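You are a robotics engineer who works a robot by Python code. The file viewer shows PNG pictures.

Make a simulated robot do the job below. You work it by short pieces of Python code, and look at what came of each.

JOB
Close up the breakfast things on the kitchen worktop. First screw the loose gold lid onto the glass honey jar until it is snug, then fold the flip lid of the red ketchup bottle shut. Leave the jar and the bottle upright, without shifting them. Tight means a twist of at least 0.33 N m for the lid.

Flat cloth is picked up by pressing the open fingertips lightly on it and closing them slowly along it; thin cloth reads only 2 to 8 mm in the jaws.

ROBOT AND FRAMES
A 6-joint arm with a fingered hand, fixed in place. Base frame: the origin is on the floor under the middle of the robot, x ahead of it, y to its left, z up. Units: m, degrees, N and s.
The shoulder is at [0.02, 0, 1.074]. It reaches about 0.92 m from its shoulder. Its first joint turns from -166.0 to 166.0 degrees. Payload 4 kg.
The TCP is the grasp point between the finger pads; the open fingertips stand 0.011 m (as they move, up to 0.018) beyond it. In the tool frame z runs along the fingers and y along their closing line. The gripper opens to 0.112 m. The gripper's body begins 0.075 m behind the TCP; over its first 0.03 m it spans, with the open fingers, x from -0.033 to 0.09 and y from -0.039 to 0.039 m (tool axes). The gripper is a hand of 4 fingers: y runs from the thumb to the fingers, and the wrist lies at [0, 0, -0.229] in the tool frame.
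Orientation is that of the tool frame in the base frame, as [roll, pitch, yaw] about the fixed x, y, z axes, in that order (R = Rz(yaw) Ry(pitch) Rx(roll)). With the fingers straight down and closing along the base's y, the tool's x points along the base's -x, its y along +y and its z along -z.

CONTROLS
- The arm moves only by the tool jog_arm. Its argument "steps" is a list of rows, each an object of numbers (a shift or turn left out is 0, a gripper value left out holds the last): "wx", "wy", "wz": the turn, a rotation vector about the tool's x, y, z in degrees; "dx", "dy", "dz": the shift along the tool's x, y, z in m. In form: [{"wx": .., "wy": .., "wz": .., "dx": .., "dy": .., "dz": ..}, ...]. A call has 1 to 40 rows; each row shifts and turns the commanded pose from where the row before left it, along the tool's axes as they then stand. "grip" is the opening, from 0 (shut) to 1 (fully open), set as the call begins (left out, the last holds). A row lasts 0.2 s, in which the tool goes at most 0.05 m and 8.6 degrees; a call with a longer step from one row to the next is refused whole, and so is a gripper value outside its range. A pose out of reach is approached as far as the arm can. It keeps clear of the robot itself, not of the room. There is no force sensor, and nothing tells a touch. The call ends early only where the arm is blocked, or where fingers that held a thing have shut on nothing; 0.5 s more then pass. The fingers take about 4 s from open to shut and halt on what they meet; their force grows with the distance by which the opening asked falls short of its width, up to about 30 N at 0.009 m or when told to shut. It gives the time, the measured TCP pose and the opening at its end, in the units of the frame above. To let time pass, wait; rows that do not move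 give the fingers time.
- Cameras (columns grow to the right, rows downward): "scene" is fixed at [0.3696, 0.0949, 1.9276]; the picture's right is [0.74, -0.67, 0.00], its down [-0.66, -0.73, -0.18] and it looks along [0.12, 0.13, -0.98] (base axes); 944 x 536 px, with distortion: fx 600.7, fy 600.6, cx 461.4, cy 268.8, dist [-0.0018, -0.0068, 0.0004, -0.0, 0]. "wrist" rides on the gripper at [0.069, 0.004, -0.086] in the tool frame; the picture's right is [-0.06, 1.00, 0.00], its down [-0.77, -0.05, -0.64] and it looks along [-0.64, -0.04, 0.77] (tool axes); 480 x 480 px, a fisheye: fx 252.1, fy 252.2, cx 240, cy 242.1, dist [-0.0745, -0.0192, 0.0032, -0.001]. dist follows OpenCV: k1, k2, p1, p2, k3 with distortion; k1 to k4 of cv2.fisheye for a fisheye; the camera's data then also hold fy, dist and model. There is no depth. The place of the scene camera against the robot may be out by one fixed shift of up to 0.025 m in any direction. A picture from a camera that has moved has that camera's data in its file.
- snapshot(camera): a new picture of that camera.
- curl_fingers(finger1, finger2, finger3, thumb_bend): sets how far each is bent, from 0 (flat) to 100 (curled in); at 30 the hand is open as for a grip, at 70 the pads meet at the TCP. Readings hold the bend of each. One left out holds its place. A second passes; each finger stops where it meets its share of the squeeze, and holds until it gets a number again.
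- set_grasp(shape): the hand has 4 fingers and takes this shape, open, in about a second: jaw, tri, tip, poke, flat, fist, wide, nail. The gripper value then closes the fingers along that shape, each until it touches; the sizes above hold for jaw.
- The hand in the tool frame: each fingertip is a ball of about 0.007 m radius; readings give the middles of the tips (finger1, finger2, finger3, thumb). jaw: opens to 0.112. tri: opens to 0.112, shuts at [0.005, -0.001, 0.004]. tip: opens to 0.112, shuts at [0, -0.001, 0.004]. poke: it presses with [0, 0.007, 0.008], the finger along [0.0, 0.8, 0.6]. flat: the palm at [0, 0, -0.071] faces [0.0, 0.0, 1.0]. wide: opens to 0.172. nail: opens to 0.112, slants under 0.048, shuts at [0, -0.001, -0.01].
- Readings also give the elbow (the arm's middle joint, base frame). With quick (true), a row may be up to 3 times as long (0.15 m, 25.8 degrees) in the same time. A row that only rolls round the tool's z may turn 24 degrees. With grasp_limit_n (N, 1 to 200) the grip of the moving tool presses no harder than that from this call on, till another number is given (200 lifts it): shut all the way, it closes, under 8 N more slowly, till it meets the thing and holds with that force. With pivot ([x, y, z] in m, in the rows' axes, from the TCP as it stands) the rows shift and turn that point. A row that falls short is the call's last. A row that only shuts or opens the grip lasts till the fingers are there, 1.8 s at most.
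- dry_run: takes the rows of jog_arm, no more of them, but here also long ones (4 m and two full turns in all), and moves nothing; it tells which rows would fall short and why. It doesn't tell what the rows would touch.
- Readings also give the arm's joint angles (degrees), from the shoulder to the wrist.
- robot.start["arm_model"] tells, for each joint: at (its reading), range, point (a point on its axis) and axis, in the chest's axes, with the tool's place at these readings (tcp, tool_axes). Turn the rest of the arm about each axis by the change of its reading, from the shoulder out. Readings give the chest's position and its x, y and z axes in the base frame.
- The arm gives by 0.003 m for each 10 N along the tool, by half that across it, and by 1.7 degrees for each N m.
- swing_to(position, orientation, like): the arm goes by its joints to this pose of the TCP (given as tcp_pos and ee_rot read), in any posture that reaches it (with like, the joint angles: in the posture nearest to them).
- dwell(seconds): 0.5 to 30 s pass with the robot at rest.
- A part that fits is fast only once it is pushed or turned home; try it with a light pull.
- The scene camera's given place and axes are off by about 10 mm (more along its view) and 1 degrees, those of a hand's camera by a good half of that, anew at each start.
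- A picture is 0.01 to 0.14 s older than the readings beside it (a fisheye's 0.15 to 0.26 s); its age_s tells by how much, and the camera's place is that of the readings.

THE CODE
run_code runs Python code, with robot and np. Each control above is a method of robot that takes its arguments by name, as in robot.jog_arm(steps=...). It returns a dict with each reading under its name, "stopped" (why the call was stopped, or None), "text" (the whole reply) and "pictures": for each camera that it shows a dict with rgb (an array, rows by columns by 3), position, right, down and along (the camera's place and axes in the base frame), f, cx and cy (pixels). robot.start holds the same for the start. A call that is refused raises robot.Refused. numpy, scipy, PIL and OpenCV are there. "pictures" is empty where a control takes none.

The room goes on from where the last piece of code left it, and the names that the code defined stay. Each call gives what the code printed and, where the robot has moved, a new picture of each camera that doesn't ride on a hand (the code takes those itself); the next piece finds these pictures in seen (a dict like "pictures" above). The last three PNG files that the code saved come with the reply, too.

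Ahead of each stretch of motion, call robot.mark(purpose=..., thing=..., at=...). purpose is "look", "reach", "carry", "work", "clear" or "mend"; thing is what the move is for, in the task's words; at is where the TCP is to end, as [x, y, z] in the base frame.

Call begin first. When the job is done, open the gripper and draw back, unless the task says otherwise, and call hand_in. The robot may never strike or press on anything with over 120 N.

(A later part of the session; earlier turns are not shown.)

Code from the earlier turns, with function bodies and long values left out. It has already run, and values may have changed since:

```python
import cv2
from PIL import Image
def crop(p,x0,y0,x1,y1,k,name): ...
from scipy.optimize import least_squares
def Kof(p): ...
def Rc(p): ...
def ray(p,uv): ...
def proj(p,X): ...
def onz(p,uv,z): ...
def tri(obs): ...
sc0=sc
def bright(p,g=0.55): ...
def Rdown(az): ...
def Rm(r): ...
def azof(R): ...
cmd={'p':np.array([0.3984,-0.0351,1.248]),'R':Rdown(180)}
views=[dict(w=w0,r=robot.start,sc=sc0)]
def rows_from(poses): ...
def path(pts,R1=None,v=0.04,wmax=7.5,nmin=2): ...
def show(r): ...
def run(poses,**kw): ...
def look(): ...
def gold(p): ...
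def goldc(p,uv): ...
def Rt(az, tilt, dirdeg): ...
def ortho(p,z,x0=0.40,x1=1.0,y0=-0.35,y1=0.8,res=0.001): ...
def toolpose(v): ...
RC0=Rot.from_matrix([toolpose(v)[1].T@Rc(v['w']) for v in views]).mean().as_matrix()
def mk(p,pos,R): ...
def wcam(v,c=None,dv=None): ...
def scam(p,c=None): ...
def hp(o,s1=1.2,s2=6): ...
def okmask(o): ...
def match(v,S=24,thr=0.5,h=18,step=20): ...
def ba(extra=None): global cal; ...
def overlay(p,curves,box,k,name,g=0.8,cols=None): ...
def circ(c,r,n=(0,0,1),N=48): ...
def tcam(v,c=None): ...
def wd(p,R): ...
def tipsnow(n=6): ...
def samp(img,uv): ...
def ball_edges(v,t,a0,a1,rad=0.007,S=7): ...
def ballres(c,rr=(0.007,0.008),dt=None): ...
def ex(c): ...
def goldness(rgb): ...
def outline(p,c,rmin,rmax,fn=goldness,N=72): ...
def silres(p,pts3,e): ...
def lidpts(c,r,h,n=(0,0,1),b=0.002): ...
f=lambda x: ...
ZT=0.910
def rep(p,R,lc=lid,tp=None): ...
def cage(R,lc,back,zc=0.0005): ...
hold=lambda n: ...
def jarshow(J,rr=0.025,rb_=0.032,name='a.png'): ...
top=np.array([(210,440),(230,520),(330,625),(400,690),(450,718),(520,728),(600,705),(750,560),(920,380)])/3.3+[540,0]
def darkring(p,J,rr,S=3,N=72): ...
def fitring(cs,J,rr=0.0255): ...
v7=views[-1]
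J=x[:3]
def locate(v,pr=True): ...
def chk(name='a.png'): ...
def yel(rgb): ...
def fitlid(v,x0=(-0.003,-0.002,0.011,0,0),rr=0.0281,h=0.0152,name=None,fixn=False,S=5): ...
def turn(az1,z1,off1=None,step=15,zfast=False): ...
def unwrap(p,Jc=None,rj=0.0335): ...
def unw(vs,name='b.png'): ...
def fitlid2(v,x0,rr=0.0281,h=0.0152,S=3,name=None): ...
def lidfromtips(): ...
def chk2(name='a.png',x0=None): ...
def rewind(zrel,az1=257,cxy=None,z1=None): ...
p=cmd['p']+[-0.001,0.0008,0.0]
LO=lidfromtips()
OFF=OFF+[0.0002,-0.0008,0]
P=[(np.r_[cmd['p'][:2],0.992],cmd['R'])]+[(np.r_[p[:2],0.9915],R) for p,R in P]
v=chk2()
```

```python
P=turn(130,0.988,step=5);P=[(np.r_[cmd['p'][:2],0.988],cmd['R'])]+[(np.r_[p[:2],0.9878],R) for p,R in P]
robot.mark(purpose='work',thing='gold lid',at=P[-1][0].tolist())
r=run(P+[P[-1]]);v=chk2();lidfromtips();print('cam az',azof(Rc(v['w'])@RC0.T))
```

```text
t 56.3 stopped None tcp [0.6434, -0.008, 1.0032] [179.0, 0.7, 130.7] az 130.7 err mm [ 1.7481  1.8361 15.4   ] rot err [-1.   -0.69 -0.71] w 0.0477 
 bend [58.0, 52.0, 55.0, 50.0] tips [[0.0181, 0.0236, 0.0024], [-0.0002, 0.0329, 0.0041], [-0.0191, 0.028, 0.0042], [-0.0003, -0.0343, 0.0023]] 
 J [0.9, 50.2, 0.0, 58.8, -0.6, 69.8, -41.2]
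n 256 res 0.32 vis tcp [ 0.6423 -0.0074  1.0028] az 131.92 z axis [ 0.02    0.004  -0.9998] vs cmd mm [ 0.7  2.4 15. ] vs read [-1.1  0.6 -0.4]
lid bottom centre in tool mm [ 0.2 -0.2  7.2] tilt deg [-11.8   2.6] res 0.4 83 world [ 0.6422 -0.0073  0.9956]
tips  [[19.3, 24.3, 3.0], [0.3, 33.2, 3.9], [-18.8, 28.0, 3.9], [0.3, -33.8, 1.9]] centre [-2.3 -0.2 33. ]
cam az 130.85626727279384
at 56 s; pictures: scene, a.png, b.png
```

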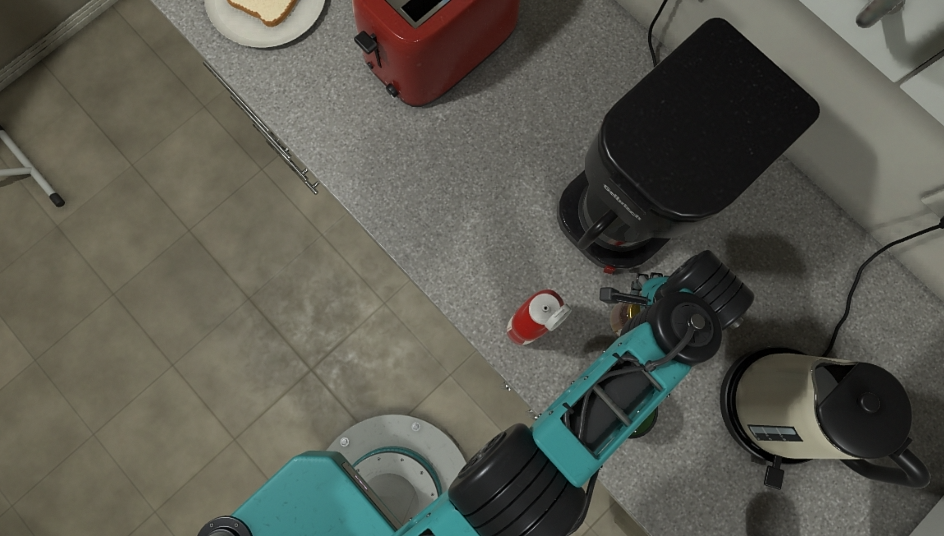

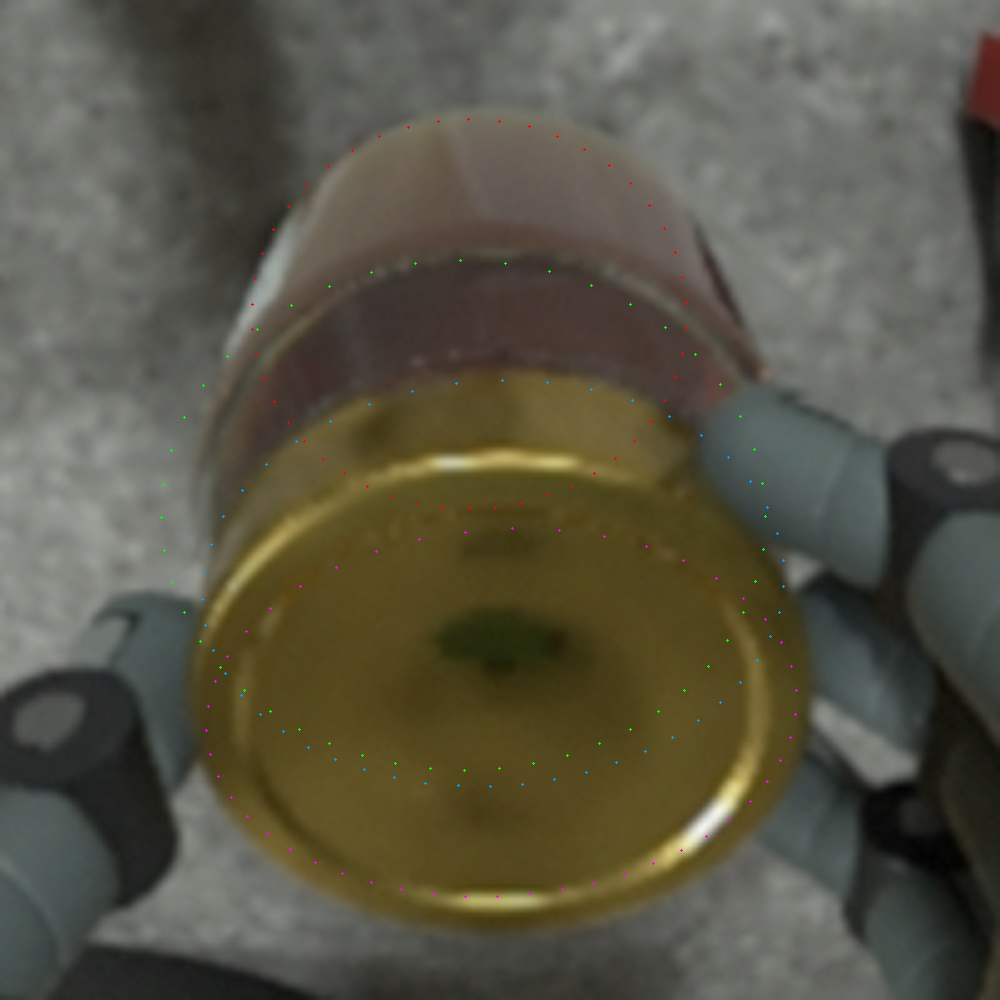

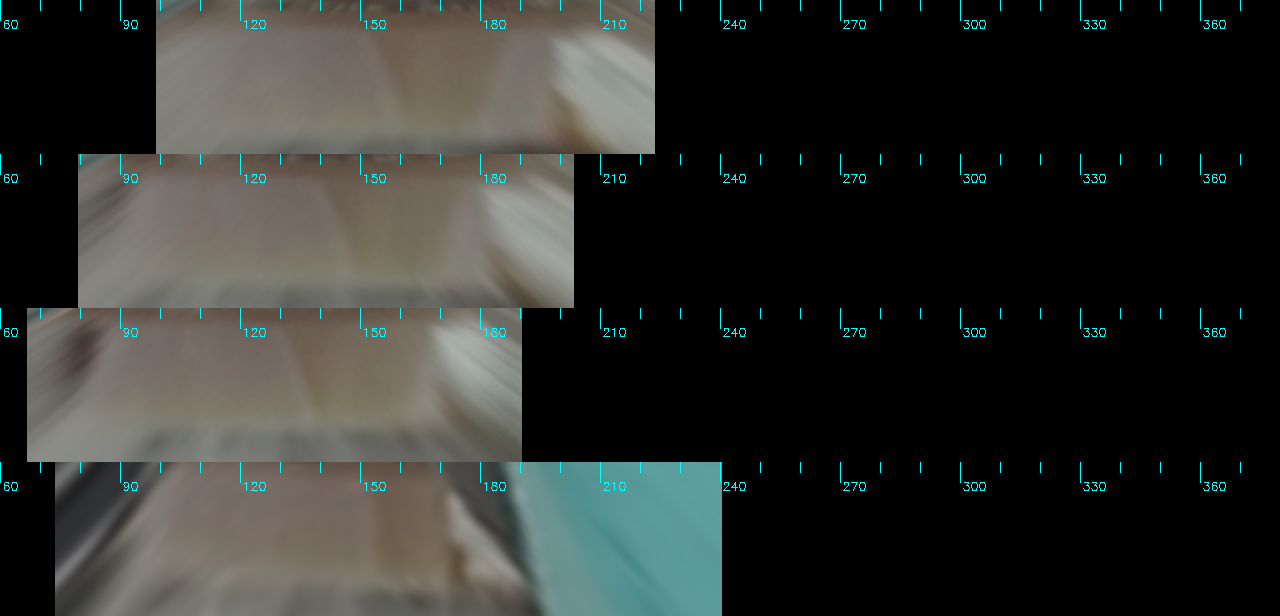

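```python
LO=np.array([-0.0021,-0.0002,0]);OFF=np.array([0.0006,0.0,0])
P0=[(np.r_[cmd['p'][:2]+[0.0003,0.001],z],Rdown(130.6)) for z in(0.996,1.003,1.0075)]
sv=dict(cmd);cmd['p'],cmd['R']=P0[-1];P=turn(235,1.0078,step=8.6);cmd.update(sv)
P=P0+P+[(np.r_[P[-1][0][:2],z],P[-1][1]) for z in(1.0055,1.004,1.004)]
robot.mark(purpose='mend',thing='glass honey jar',at=P[-1][0].tolist())
r=run(P);v=chk2(x0=(-0.001,0,0.008,0,0));lidfromtips();print('cam az',azof(Rc(v['w'])@RC0.T))
crop(v['w'],0,0,480,480,2,'c.png')
```

```text
t 60.8 stopped None tcp [0.6415, -0.0132, 1.0058] [179.9, -0.1, -125.1] az 234.9 err mm [0.3024 1.1056 1.8   ] rot err [-0.1  0.1  0.1] w 0.0475 
 bend [57.0, 51.0, 55.0, 51.0] tips [[0.0193, 0.0258, 0.0037], [-0.0002, 0.0329, 0.0041], [-0.0191, 0.028, 0.0042], [-0.0003, -0.0343, 0.0023]] 
 J [1.3, 50.6, 0.0, 57.4, -0.1, 72.1, -146.2]
n 487 res 0.3 vis tcp [ 0.6409 -0.0149  1.0052] az 235.04 z axis [-0.001   0.0009 -1.    ] vs cmd mm [-0.2 -0.6  1.2] vs read [-0.6 -1.7 -0.6]
lid bottom centre in tool mm [-1.1  0.3  8.4] tilt deg [-1.3  1. ] res 0.54 114 world [ 0.6413 -0.0138  0.9968]
tips  [[18.7, 25.1, 4.2], [-0.2, 33.0, 4.2], [-19.3, 28.2, 4.2], [-0.4, -33.8, 2.2]] centre [-2.5 -0.1 33.1]
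cam az 235.0745096567132
at 61 s; pictures: scene, a.png, b.png, c.png
```

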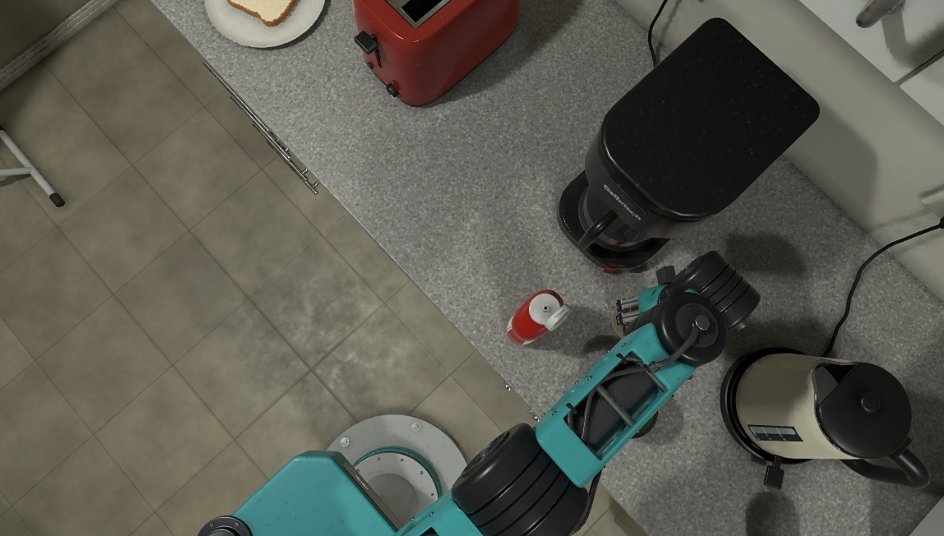

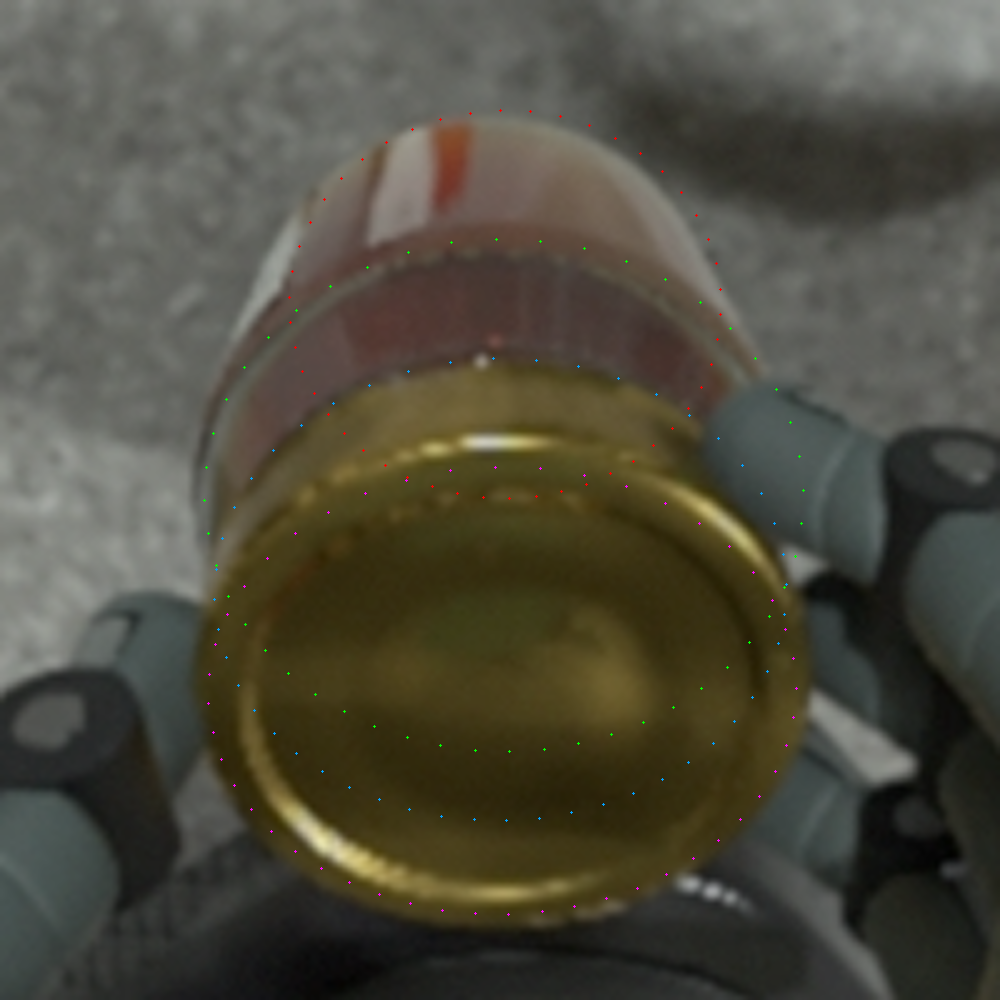

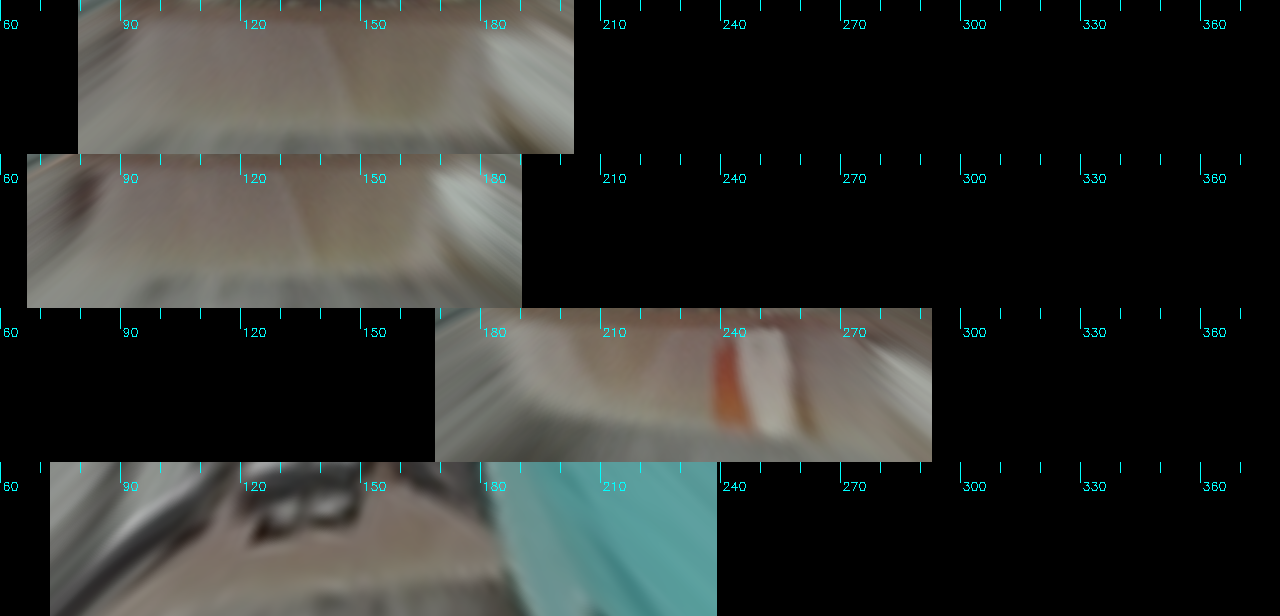

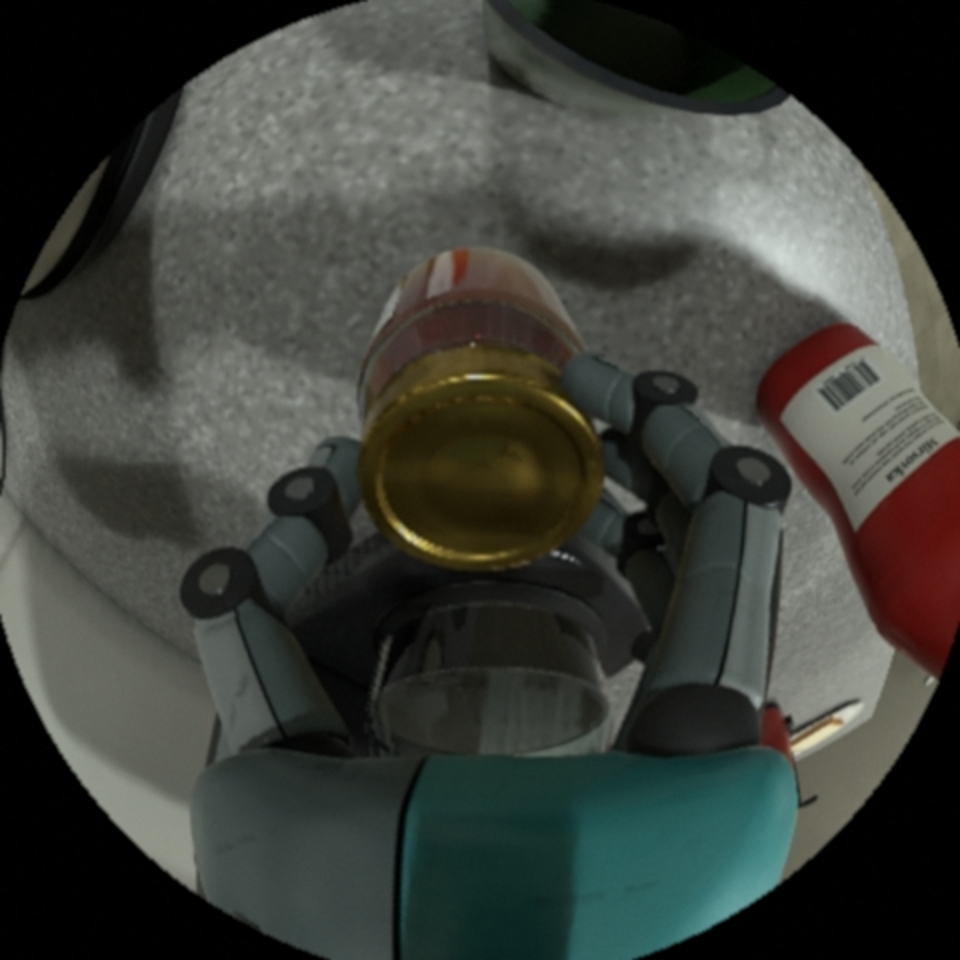

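```python
A=scam(sc0);C=wcam(views[1]);D=wcam(v7);B=wcam(views[0])
print('nozzle',tri([(C,(239.3,240.8)),(A,(545.2,307.6))]))
def kmodel(x,th=None):
    cx,cy,zc,rc,phi,t,hl,e=x;t=t if th is None else th;ph=np.radians(phi);t=np.radians(t)
    f=np.array([np.cos(ph),np.sin(ph),0]);up=np.array([0,0,1.]);c=np.array([cx,cy,zc]);H=c-f*(rc+e)
    a=f*np.cos(t)+up*np.sin(t);n=-f*np.sin(t)+up*np.cos(t);m=H+a*(rc+e)
    return [circ(c,rc),circ(m,rc,n),circ(m+n*hl,rc,n),circ(c-up*0.015,rc)]
def kshow(x,cs,name='a.png',th=None,hw=42,k=7):
    ims=[]
    for p in cs:
        c=proj(p,[x[0],x[1]-0.012,x[2]+0.012]).astype(int);c=np.clip(c,hw,np.array(p['rgb'].shape[1::-1])-hw)
        ims.append(overlay(p,kmodel(x,th),(c[0]-hw,c[1]-hw,c[0]+hw,c[1]+hw),k,None,g=1.0))
    Image.fromarray(np.hstack(ims)).save(name)
kx=np.array([0.5203,0.1005,1.103,0.021,90,93,0.011,0.001]);kshow(kx,[A,C,D])
```

```text
nozzle (array([0.5211, 0.1008, 1.1079]), [0.0005269404334290899, 0.0005269404334290967])
at 61 s; pictures: a.png
```

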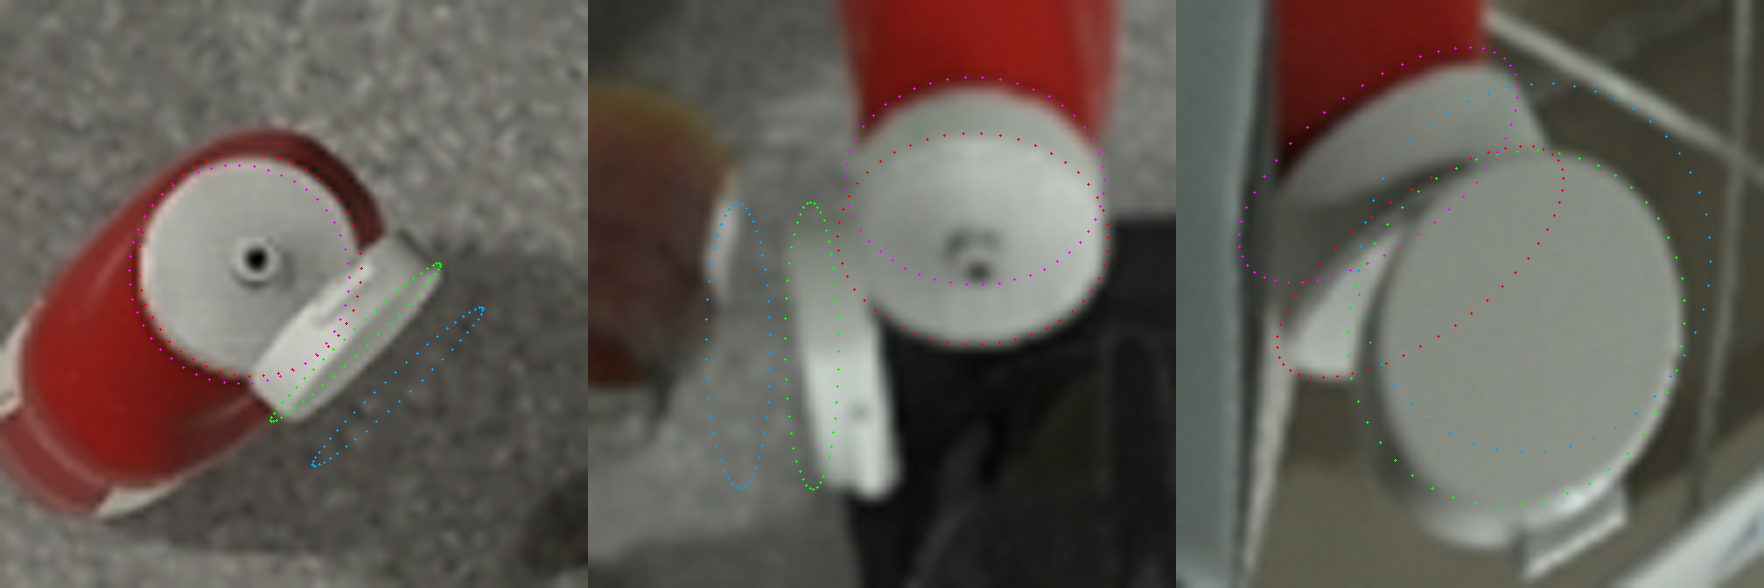

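```python
def unp(p,i,pts,x=kx.copy(),hw=42,k=7):
    c=proj(p,[x[0],x[1]-0.012,x[2]+0.012]).astype(int);c=np.clip(c,hw,np.array(p['rgb'].shape[1::-1])-hw)
    return (np.array(pts,float)-[i*2*hw*k,0]+0.5)/k-0.5+c-hw
obs=[(D,[2],unp(D,2,[(1545,153),(1620,182),(1670,260),(1680,340),(1648,430),(1580,488),(1500,507),(1430,470),(1385,390),(1383,320),(1410,235),(1470,172)])),
(D,[1,2],unp(D,2,[(1480,547),(1430,528)])),
(D,[0],unp(D,2,[(1300,370),(1340,378)])),(D,[3],unp(D,2,[(1480,65),(1400,87),(1330,135)])),
(C,[1,2],unp(C,1,[(789,250),(800,370),(817,470),(878,330),(892,430)])),
(C,[0],unp(C,1,[(975,138),(1107,230),(1060,320),(975,347),(890,320),(1060,165)])),(C,[3],unp(C,1,[(975,88),(900,108),(1060,112)])),
(A,[0],unp(A,0,[(245,155),(142,260),(175,185),(170,345),(230,378),(325,185)])),
(A,[1,2],unp(A,0,[(440,277),(290,418),(372,364),(254,380),(310,300),(395,233)]))]
def kres(x):
    M=kmodel(x);return np.concatenate([silres(p,np.vstack([M[i] for i in idx]),e) for p,idx,e in obs])
s=least_squares(kres,[0.5205,0.1008,1.103,0.0205,90,75,0.009,0.001],x_scale=[.001,.001,.001,.001,2,2,.001,.001],loss='soft_l1',f_scale=0.5);kx=s.x;print(kx,s.fun.round(1))
kshow(kx,[A,C,D])
print('tab',tri([(D,unp(D,2,[(1577,548)])[0]),(C,unp(C,1,[(877,455)])[0])]))
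ph=np.radians(kx[4]);F=np.array([np.cos(ph),np.sin(ph),0]);SD=np.array([F[1],-F[0],0])
def ell(z,a,b): t=np.linspace(0,2*np.pi,60);return np.r_[kx[:2],z]+np.outer(a*np.cos(t),SD)+np.outer(b*np.sin(t),F)
cv=[ell(ZT+0.003,0.038,0.025),ell(1.02,0.04,0.026)]
Image.fromarray(np.hstack([overlay(C,cv,(200,135,280,285),6,None),overlay(wcam(views[-1]),cv,(365,145,480,295),6,None)])).save('b.png')
```

```text
[ 0.5203  0.1016  1.1041  0.0195 87.9164 76.2411  0.0087  0.0023] [-0.9 -0.8 -0.4  0.1 -0.4 -2.  -1.7 -1.1 -0.1 -0.1 -0.1 -0.4  1.4  1.1 -0.3 -0.4  0.8 -0.  -0.4 -0.7  0.4  1.   0.5  0.3  1.1  0.4  0.1  0.8  1.   0.4  0.1
  0.6  0.1  0.2  0.  -0.3  1.7  2.3  0.9  0.7 -0.6  0.1 -1.3 -0.7  0.5]
tab (array([0.519 , 0.0881, 1.149 ]), [0.00010736416400172253, 0.00010736416400154833])
at 61 s; pictures: a.png, b.png
```

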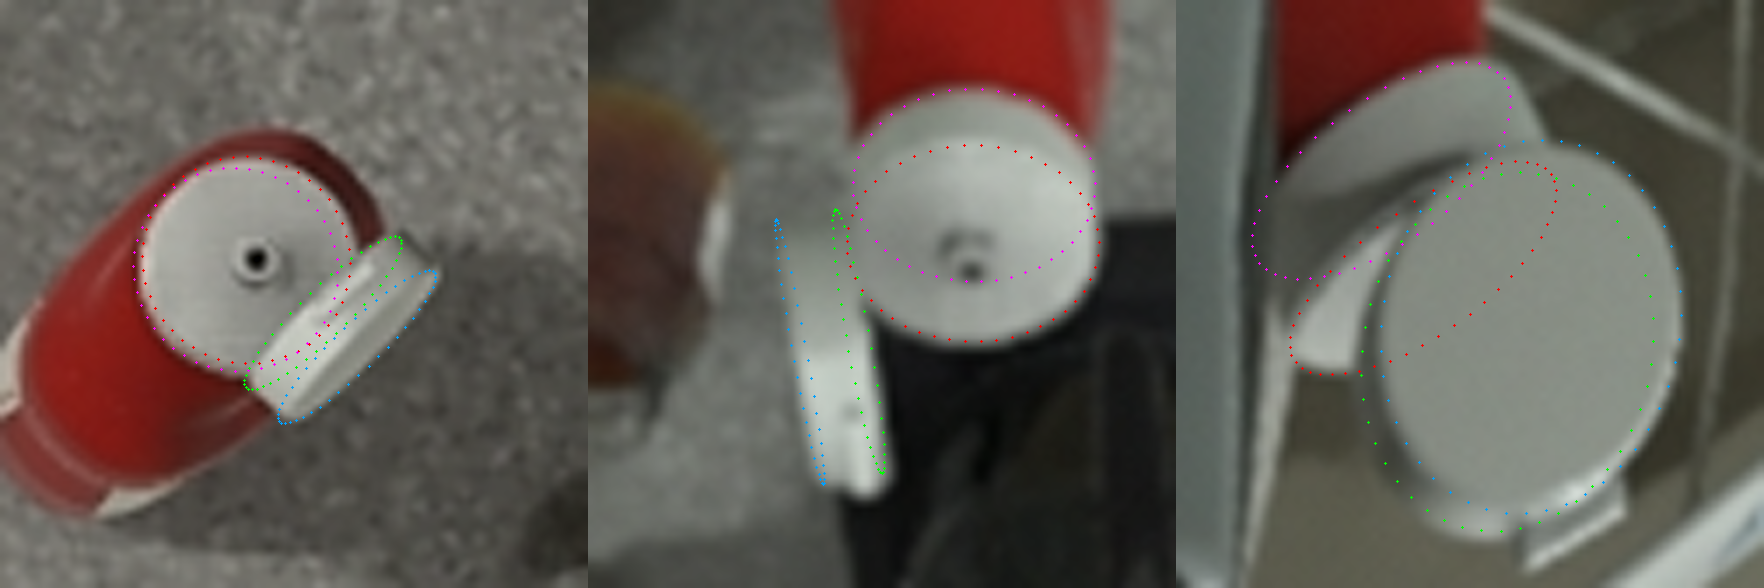

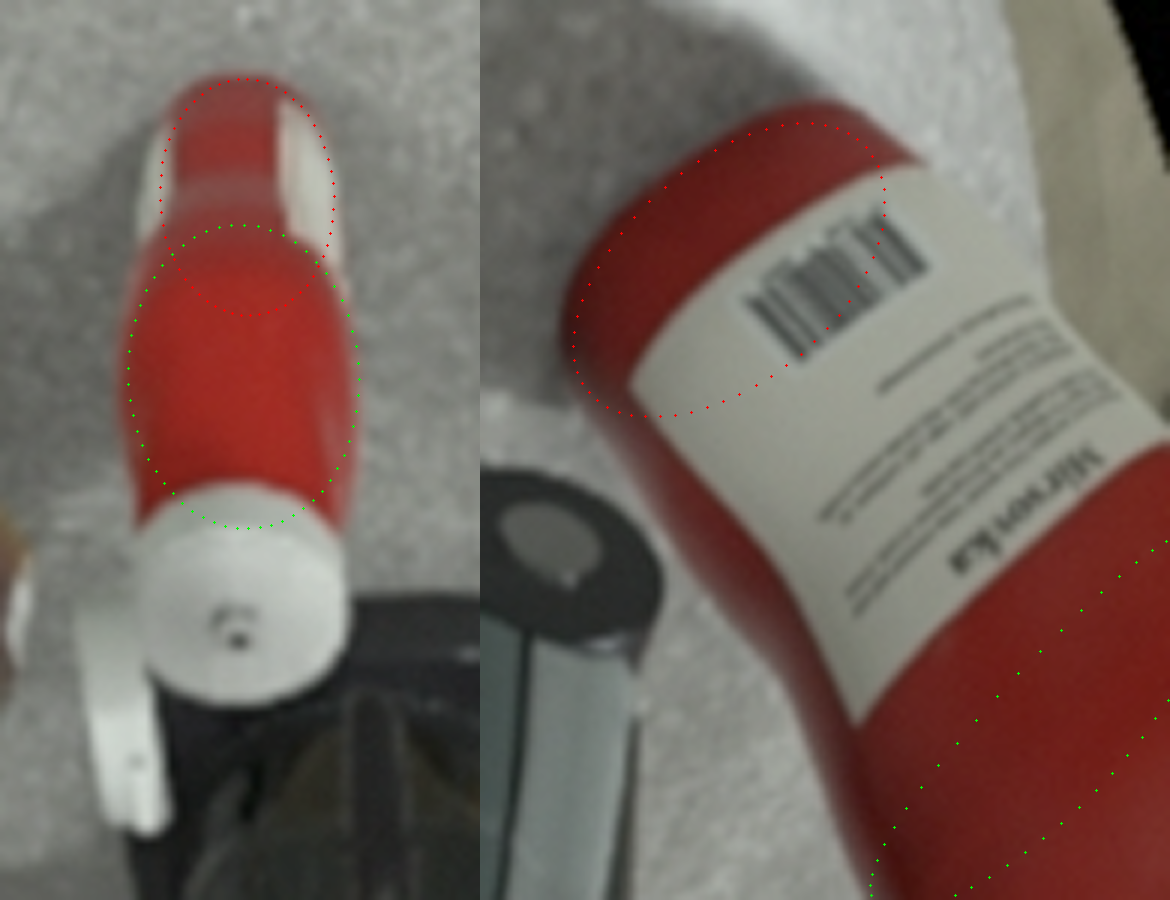

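```python
KC=np.array([0.5205,0.1013,1.104]);H=KC-F*0.0218;UP=np.array([0,0,1.]);RK=Rdown(178)
def ball(th,rho,gap=0):
    t=np.radians(th);return H+rho*(F*np.cos(t)+UP*np.sin(t))+(0.016+gap)*(-F*np.sin(t)+UP*np.cos(t))
TH=np.array([0,-0.053,0.003])
pk=ball(76,0.039,0.007)-RK@TH
p0=cmd['p']+[0,0,0.001]
P0=[(p0,cmd['R'])]*4
sv=dict(cmd);cmd['p']=p0
P=path([p0+[-0.001,0,0.03],[0.622,-0.008,1.11],[0.575,0.045,1.18],[0.532,0.108,1.185],pk],RK,v=0.03);cmd.update(sv)
hand=np.array([[x,y,z] for x in(-0.027,0,0.027) for y,z in[(0.045,0.011),(0.06,0.011),(0.068,-0.02),(0.068,-0.05),(0.04,-0.08)]]+[[0,y,z] for y,z in[(-0.045,0.011),(-0.061,0.011),(-0.07,-0.04)]]+[[x,y,z] for x in(-0.033,0.09) for y in(-0.039,0,0.039) for z in(-0.075,-0.105)])
obsP=np.vstack(kmodel(kx)+[[[0.519,0.088,1.15]],ell(1.04,0.04,0.026)]);cof=np.vstack([onz(A,top,1.22)*[1,1,0]+[0,0,z] for z in np.arange(1.1,1.23,0.02)])
from scipy.spatial.distance import cdist
print([int(cdist(p+hand@R.T,obsP).min()*1e3) for p,R in P]);print([int(cdist(p+hand@R.T,cof).min()*1e3) for p,R in P])
d=robot.dry_run(steps=rows_from(P0+P))['text'];print(d,pk)
if d.startswith('every') and min(cdist(p+hand@R.T,obsP).min() for p,R in P[:-2])>0.01:
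    robot.mark(purpose='clear',thing='gold lid',at=p0.tolist())
    r=run(P0[:2],grip=0.8)
    robot.mark(purpose='reach',thing='flip lid of the red ketchup bottle',at=pk.tolist())
    r=run(P+[P[-1]]);v=look();locate(v);crop(v['w'],0,0,480,480,2,'c.png');kshow(kx,[wcam(v)],hw=80,k=6);print(tipsnow(10)[0])
```

```text
[62, 65, 66, 60, 50, 42, 26, 21, 23, 37, 41, 31, 13, 9]
[55, 55, 57, 60, 64, 67, 70, 79, 90, 101, 112, 120, 122, 123]
every row is in reach
fingertips at the last pose, as now bent (base frame): [[0.503, 0.145, 1.146], [0.522, 0.153, 1.146], [0.541, 0.147, 1.146], [0.52, 0.086, 1.148]] [0.5211 0.1196 1.1504]
t 62.8 stopped None tcp [0.6404, -0.0154, 1.0061] [180.0, -0.2, -125.1] az 234.9 err mm [-0.7976 -1.0944  1.1   ] rot err [-0.   0.2  0.1] w 0.0895 
 bend [38.0, 38.0, 38.0, 38.0] tips [[0.0186, 0.0508, 0.0038], [-0.0002, 0.052, 0.0039], [-0.0189, 0.0513, 0.0053], [-0.0002, -0.0526, 0.0033]] 
 J [1.3, 50.5, 0.0, 57.8, 0.1, 71.7, -146.4]
t 66.2 stopped None tcp [0.5212, 0.1195, 1.1496] [180.0, 0.1, 178.0] az 178.0 err mm [ 0.1113 -0.1088 -0.8057] rot err [-0.  -0.1 -0. ] w 0.0895 
 bend [38.0, 38.0, 38.0, 38.0] tips [[0.0186, 0.0508, 0.0038], [-0.0002, 0.052, 0.0039], [-0.0189, 0.0513, 0.0053], [-0.0002, -0.0526, 0.0033]] 
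 J [-13.5, 27.5, 0.0, 73.8, -0.1, 78.6, -74.6]
n 1160 res 0.16 vis tcp [0.5213 0.1208 1.1495] az 178.19 z axis [ 0.0012  0.0015 -1.    ] vs cmd mm [ 0.2  1.2 -1. ] vs read [ 0.1  1.3 -0.1]
[[ 0.019   0.0513  0.0046]
 [ 0.      0.0522  0.0046]
 [-0.019   0.0513  0.0056]
 [ 0.     -0.0529  0.0036]]
at 66 s; pictures: scene, c.png, a.png
```

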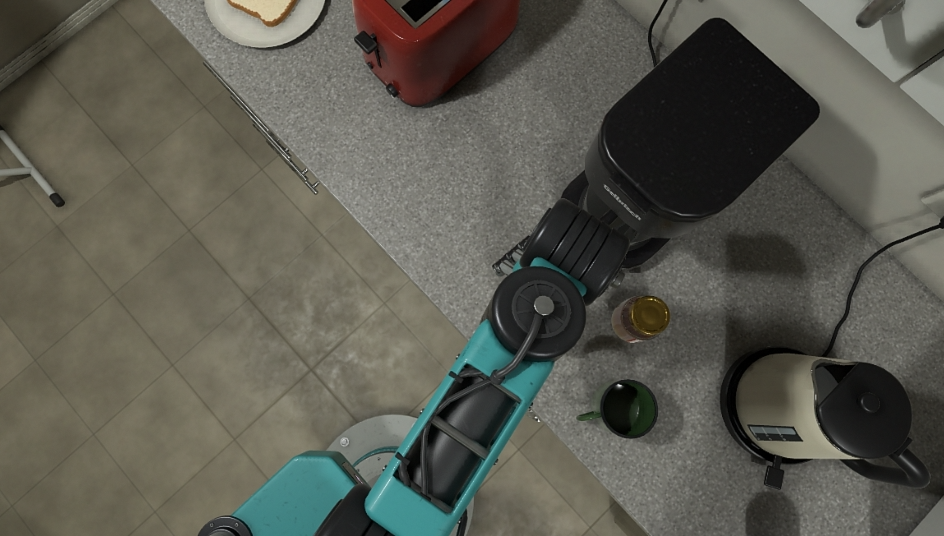

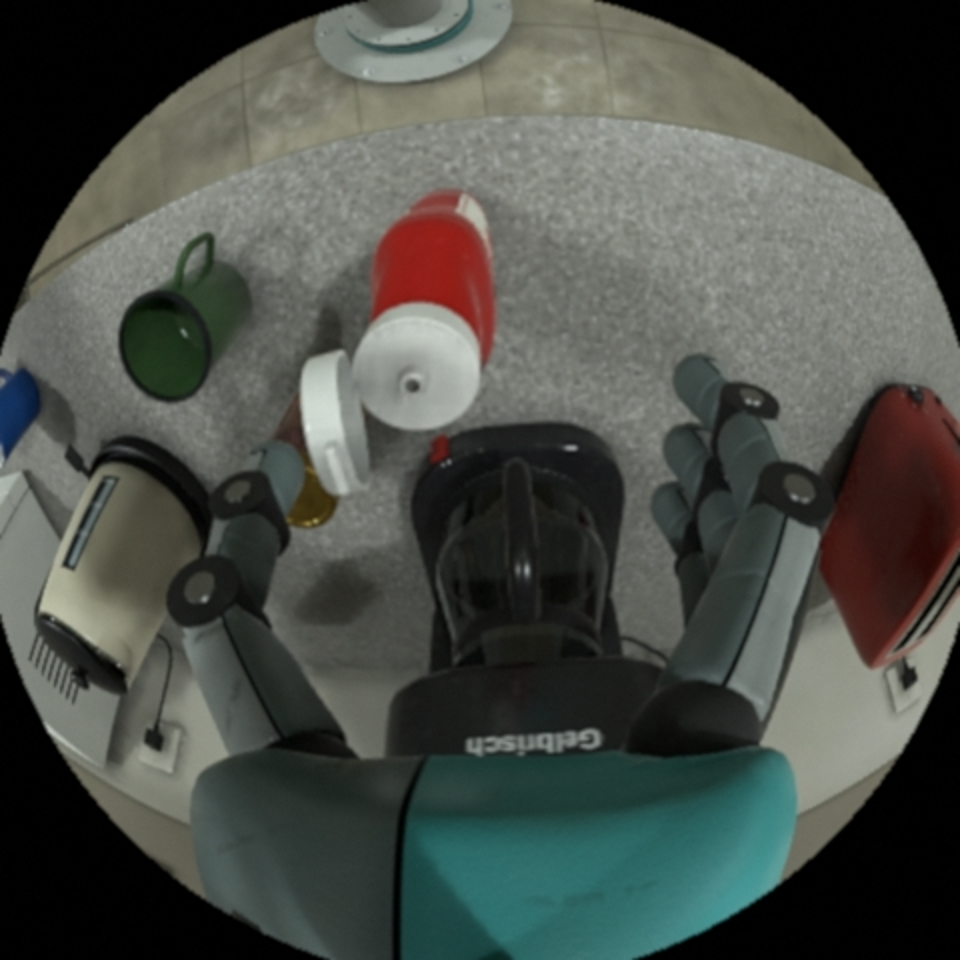

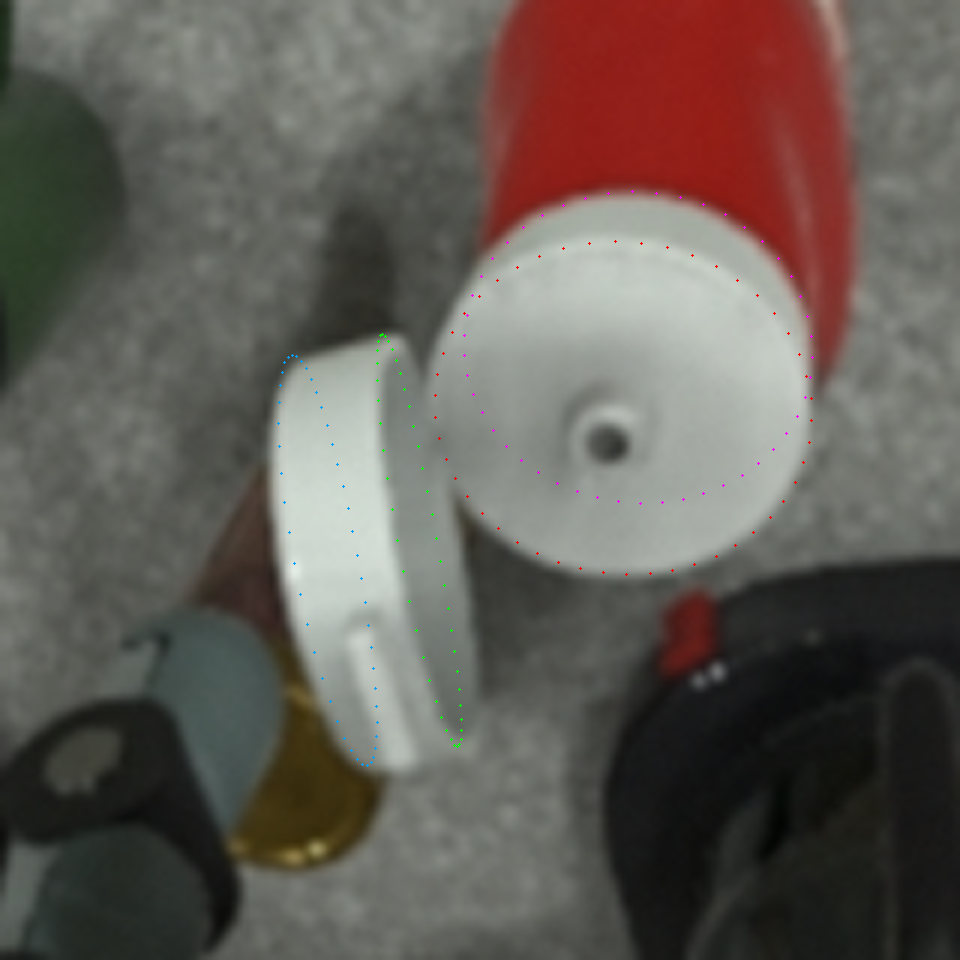

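```python
vk0=views[-1]
rho=lambda th:np.interp(th,[0,45,76],[0.029,0.0325,0.039])
TH=np.array([0,-0.053,0.0035])
P=[(ball(76,0.039,0.002)-RK@TH,RK)]+[(ball(t,rho(t))-RK@TH,RK) for t in(73,68,62,57,55)]
robot.mark(purpose='work',thing='flip lid of the red ketchup bottle',at=(ball(0,0.029)-RK@TH).tolist())
r=run(P+[P[-1]]);v=look();locate(v);kshow(kx,[wcam(v)],th=55,hw=80,k=6)
```

```text
t 67.7 stopped None tcp [0.5212, 0.1387, 1.146] [180.0, 0.0, 178.1] az 178.1 err mm [-0.602  -0.5151  0.9828] rot err [-0.   0.  -0.1] w 0.0895 
 bend [38.0, 38.0, 38.0, 38.0] tips [[0.0186, 0.0508, 0.0038], [-0.0002, 0.052, 0.0039], [-0.0189, 0.0513, 0.0053], [-0.0002, -0.0526, 0.0033]] 
 J [-15.5, 28.4, 0.0, 73.1, 0.0, 78.4, -72.7]
n 1174 res 0.15 vis tcp [0.5212 0.139  1.1457] az 178.21 z axis [ 0.0013  0.0005 -1.    ] vs cmd mm [-0.6 -0.2  0.7] vs read [ 0.   0.3 -0.3]
at 68 s; pictures: scene, a.png
```

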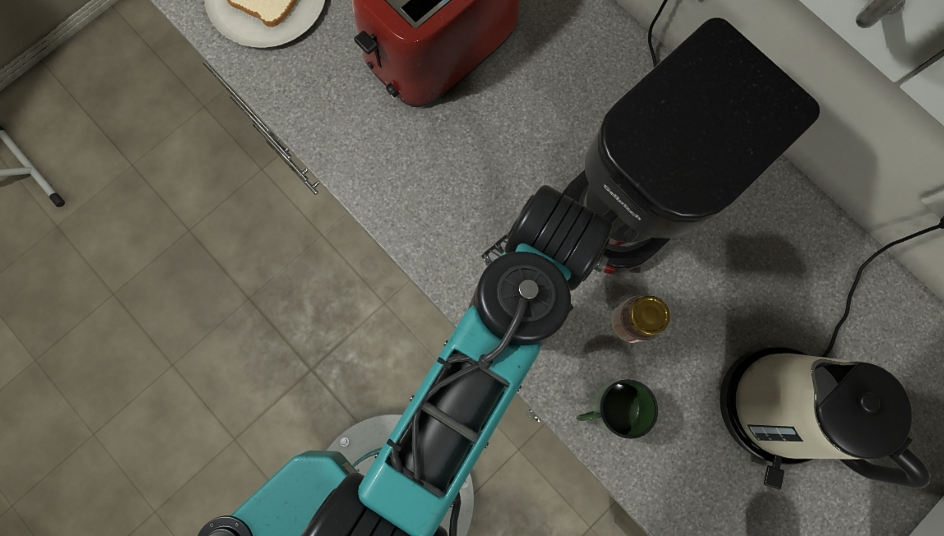

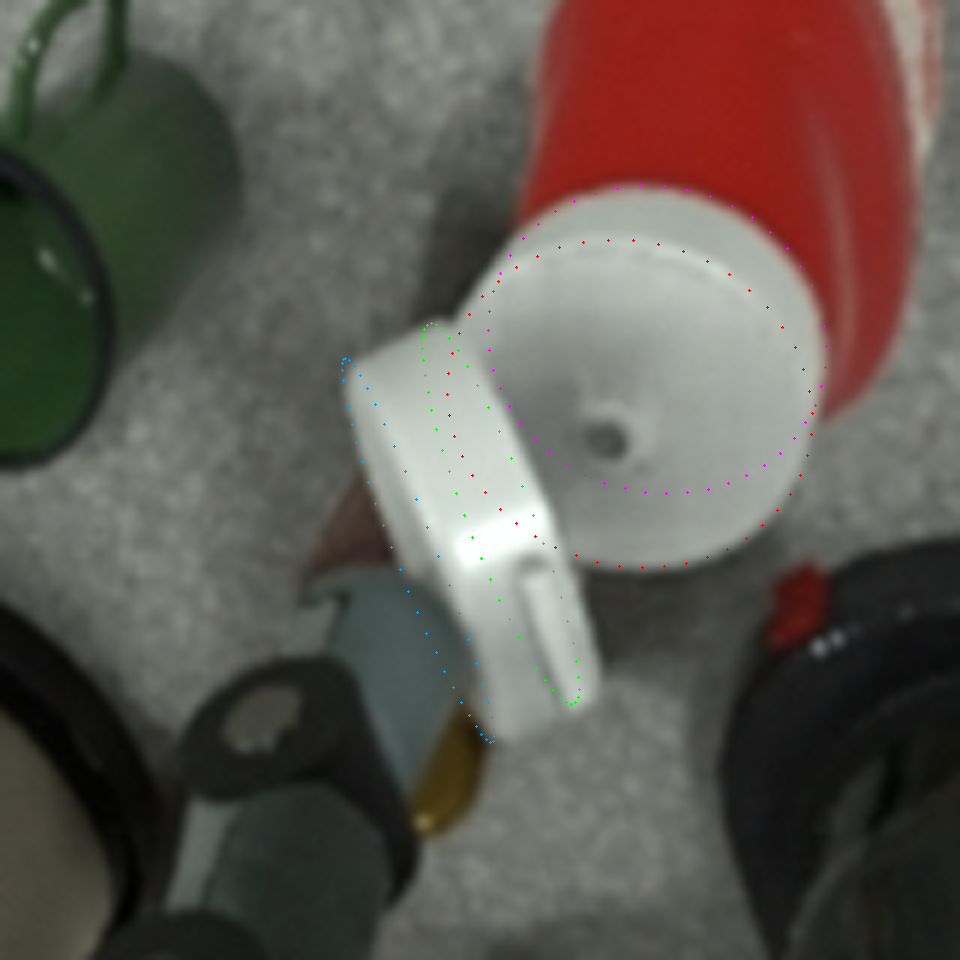

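```python
P=[(ball(t,rho(t))-RK@TH,RK) for t in(50,42,33,24,16,9,4)]
pe=ball(2,0.029)-RK@TH;pe[2]=(ball(0,0.029)-RK@TH)[2]
P+=[(pe,RK),(pe-[0,0,0.002],RK),(pe-[0,0,0.0035],RK)]
r=run(P+[P[-1]]);v=look();locate(v);kshow(kx,[wcam(v)],th=0,hw=80,k=6);tp=tipsnow(10)[0];print(tp[3],'thumb world',v['pose'][0]+v['pose'][1]@tp[3],'expected',ball(0,0.029))
```

```text
t 70.4 stopped None tcp [0.5242, 0.1614, 1.1247] [-179.3, 0.1, 178.1] az 178.1 err mm [1.6095 0.5127 4.7   ] rot err [ 0.7 -0.1 -0.1] w 0.0898 
 bend [38.0, 38.0, 38.0, 38.0] tips [[0.0186, 0.0508, 0.0038], [-0.0002, 0.052, 0.0039], [-0.0189, 0.0513, 0.0053], [0.0002, -0.054, 0.0029]] 
 J [-18.6, 30.2, 0.0, 74.1, 2.8, 75.7, -72.3]
n 1111 res 0.16 vis tcp [0.5226 0.1627 1.1241] az 178.22 z axis [ 0.0038 -0.0108 -0.9999] vs cmd mm [0.  1.8 4.1] vs read [-1.6  1.3 -0.6]
[ 0.0001 -0.0536  0.0032] thumb world [0.5208 0.1091 1.1215] expected [0.5208 0.1085 1.12  ]
at 70 s; pictures: scene, a.png
```

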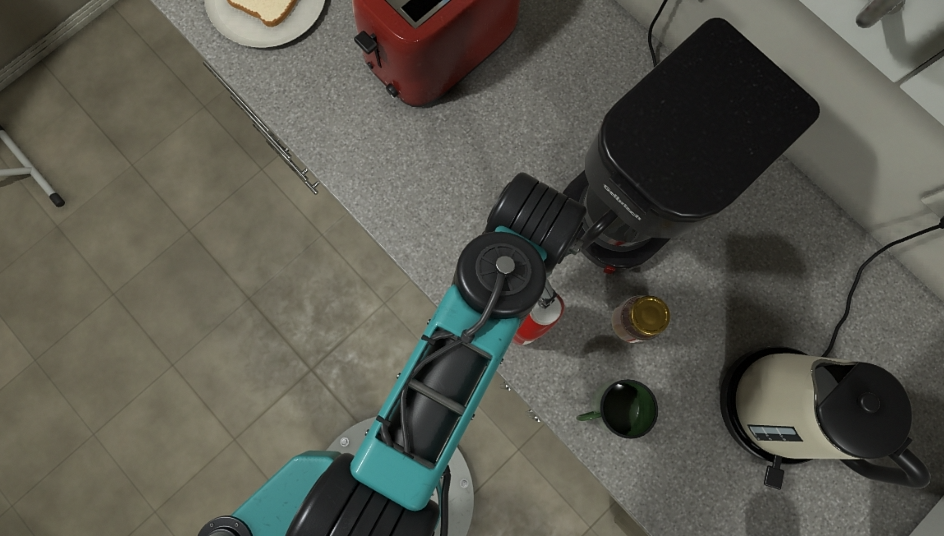

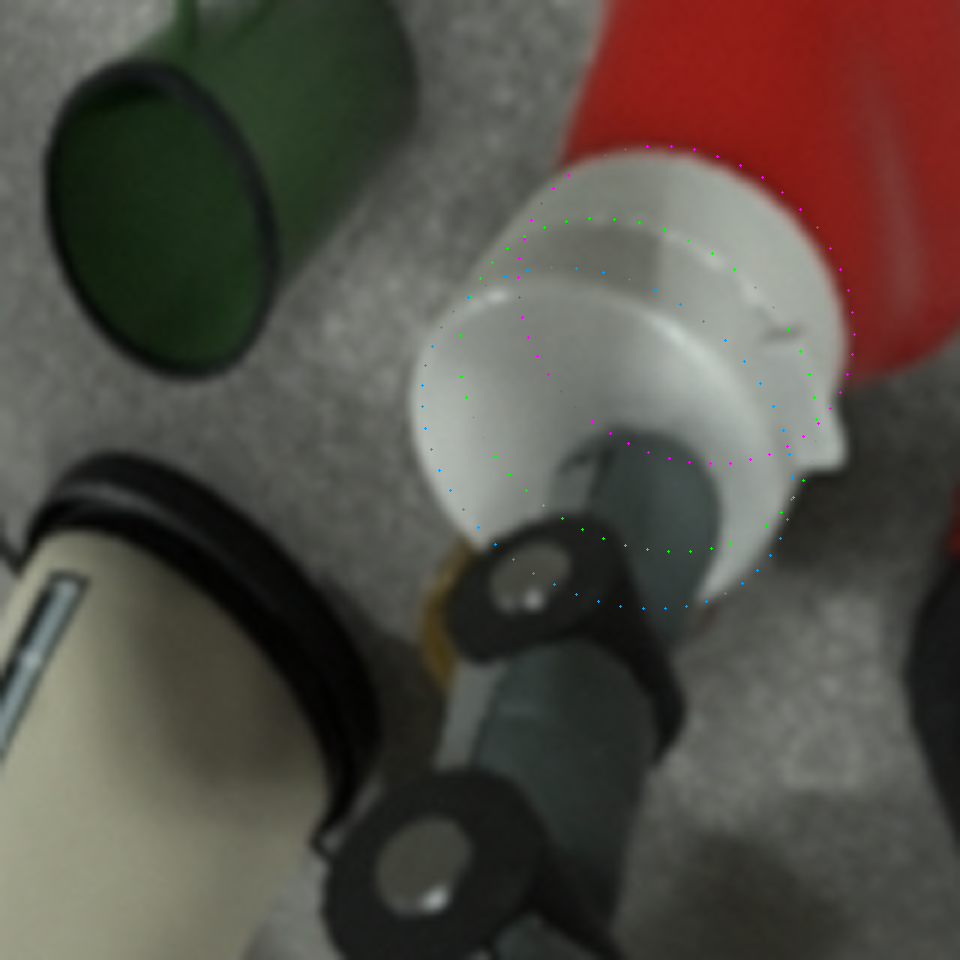

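```python
vk1=views[-1]
r=run([(pe-[0,0.0003,0.005],RK),(pe-[0,0.0005,0.0068],RK),(pe-[0,0.0005,0.0068],RK)]);v=look();locate(v);vk2=v
tp=tipsnow(10)[0];print(tp[3],'thumb world',v['pose'][0]+v['pose'][1]@tp[3])
def seam(vs,name='a.png'):
    ims=[]
    for u in vs:
        W=wcam(u);c=proj(W,KC).astype(int);a=u['w']['rgb'][c[1]-50:c[1]+50,c[0]-50:c[0]+50].astype(float);a=np.clip((a-70)*1.8,0,255).astype(np.uint8);ims.append(cv2.resize(a,None,fx=7,fy=7,interpolation=cv2.INTER_CUBIC))
    Image.fromarray(np.hstack(ims)).save(name)
seam([vk1,vk2])
```

```text
t 71.5 stopped None tcp [0.5231, 0.1605, 1.1243] [-178.8, 0.3, 178.3] az 178.3 err mm [0.5095 0.1127 7.6   ] rot err [ 1.2 -0.3 -0.3] w 0.0898 
 bend [38.0, 38.0, 38.0, 38.0] tips [[0.0186, 0.0508, 0.0038], [-0.0002, 0.052, 0.0039], [-0.0189, 0.0513, 0.0053], [0.0002, -0.054, 0.0029]] 
 J [-19.1, 30.2, 0.0, 74.1, 5.0, 75.7, -74.0]
n 1108 res 0.15 vis tcp [0.5223 0.1619 1.1238] az 178.26 z axis [ 0.0054 -0.02   -0.9998] vs cmd mm [-0.3  1.5  7.1] vs read [-0.8  1.4 -0.5]
[ 0.0002 -0.0537  0.0032] thumb world [0.5204 0.1082 1.1217]
at 71 s; pictures: scene, a.png
```

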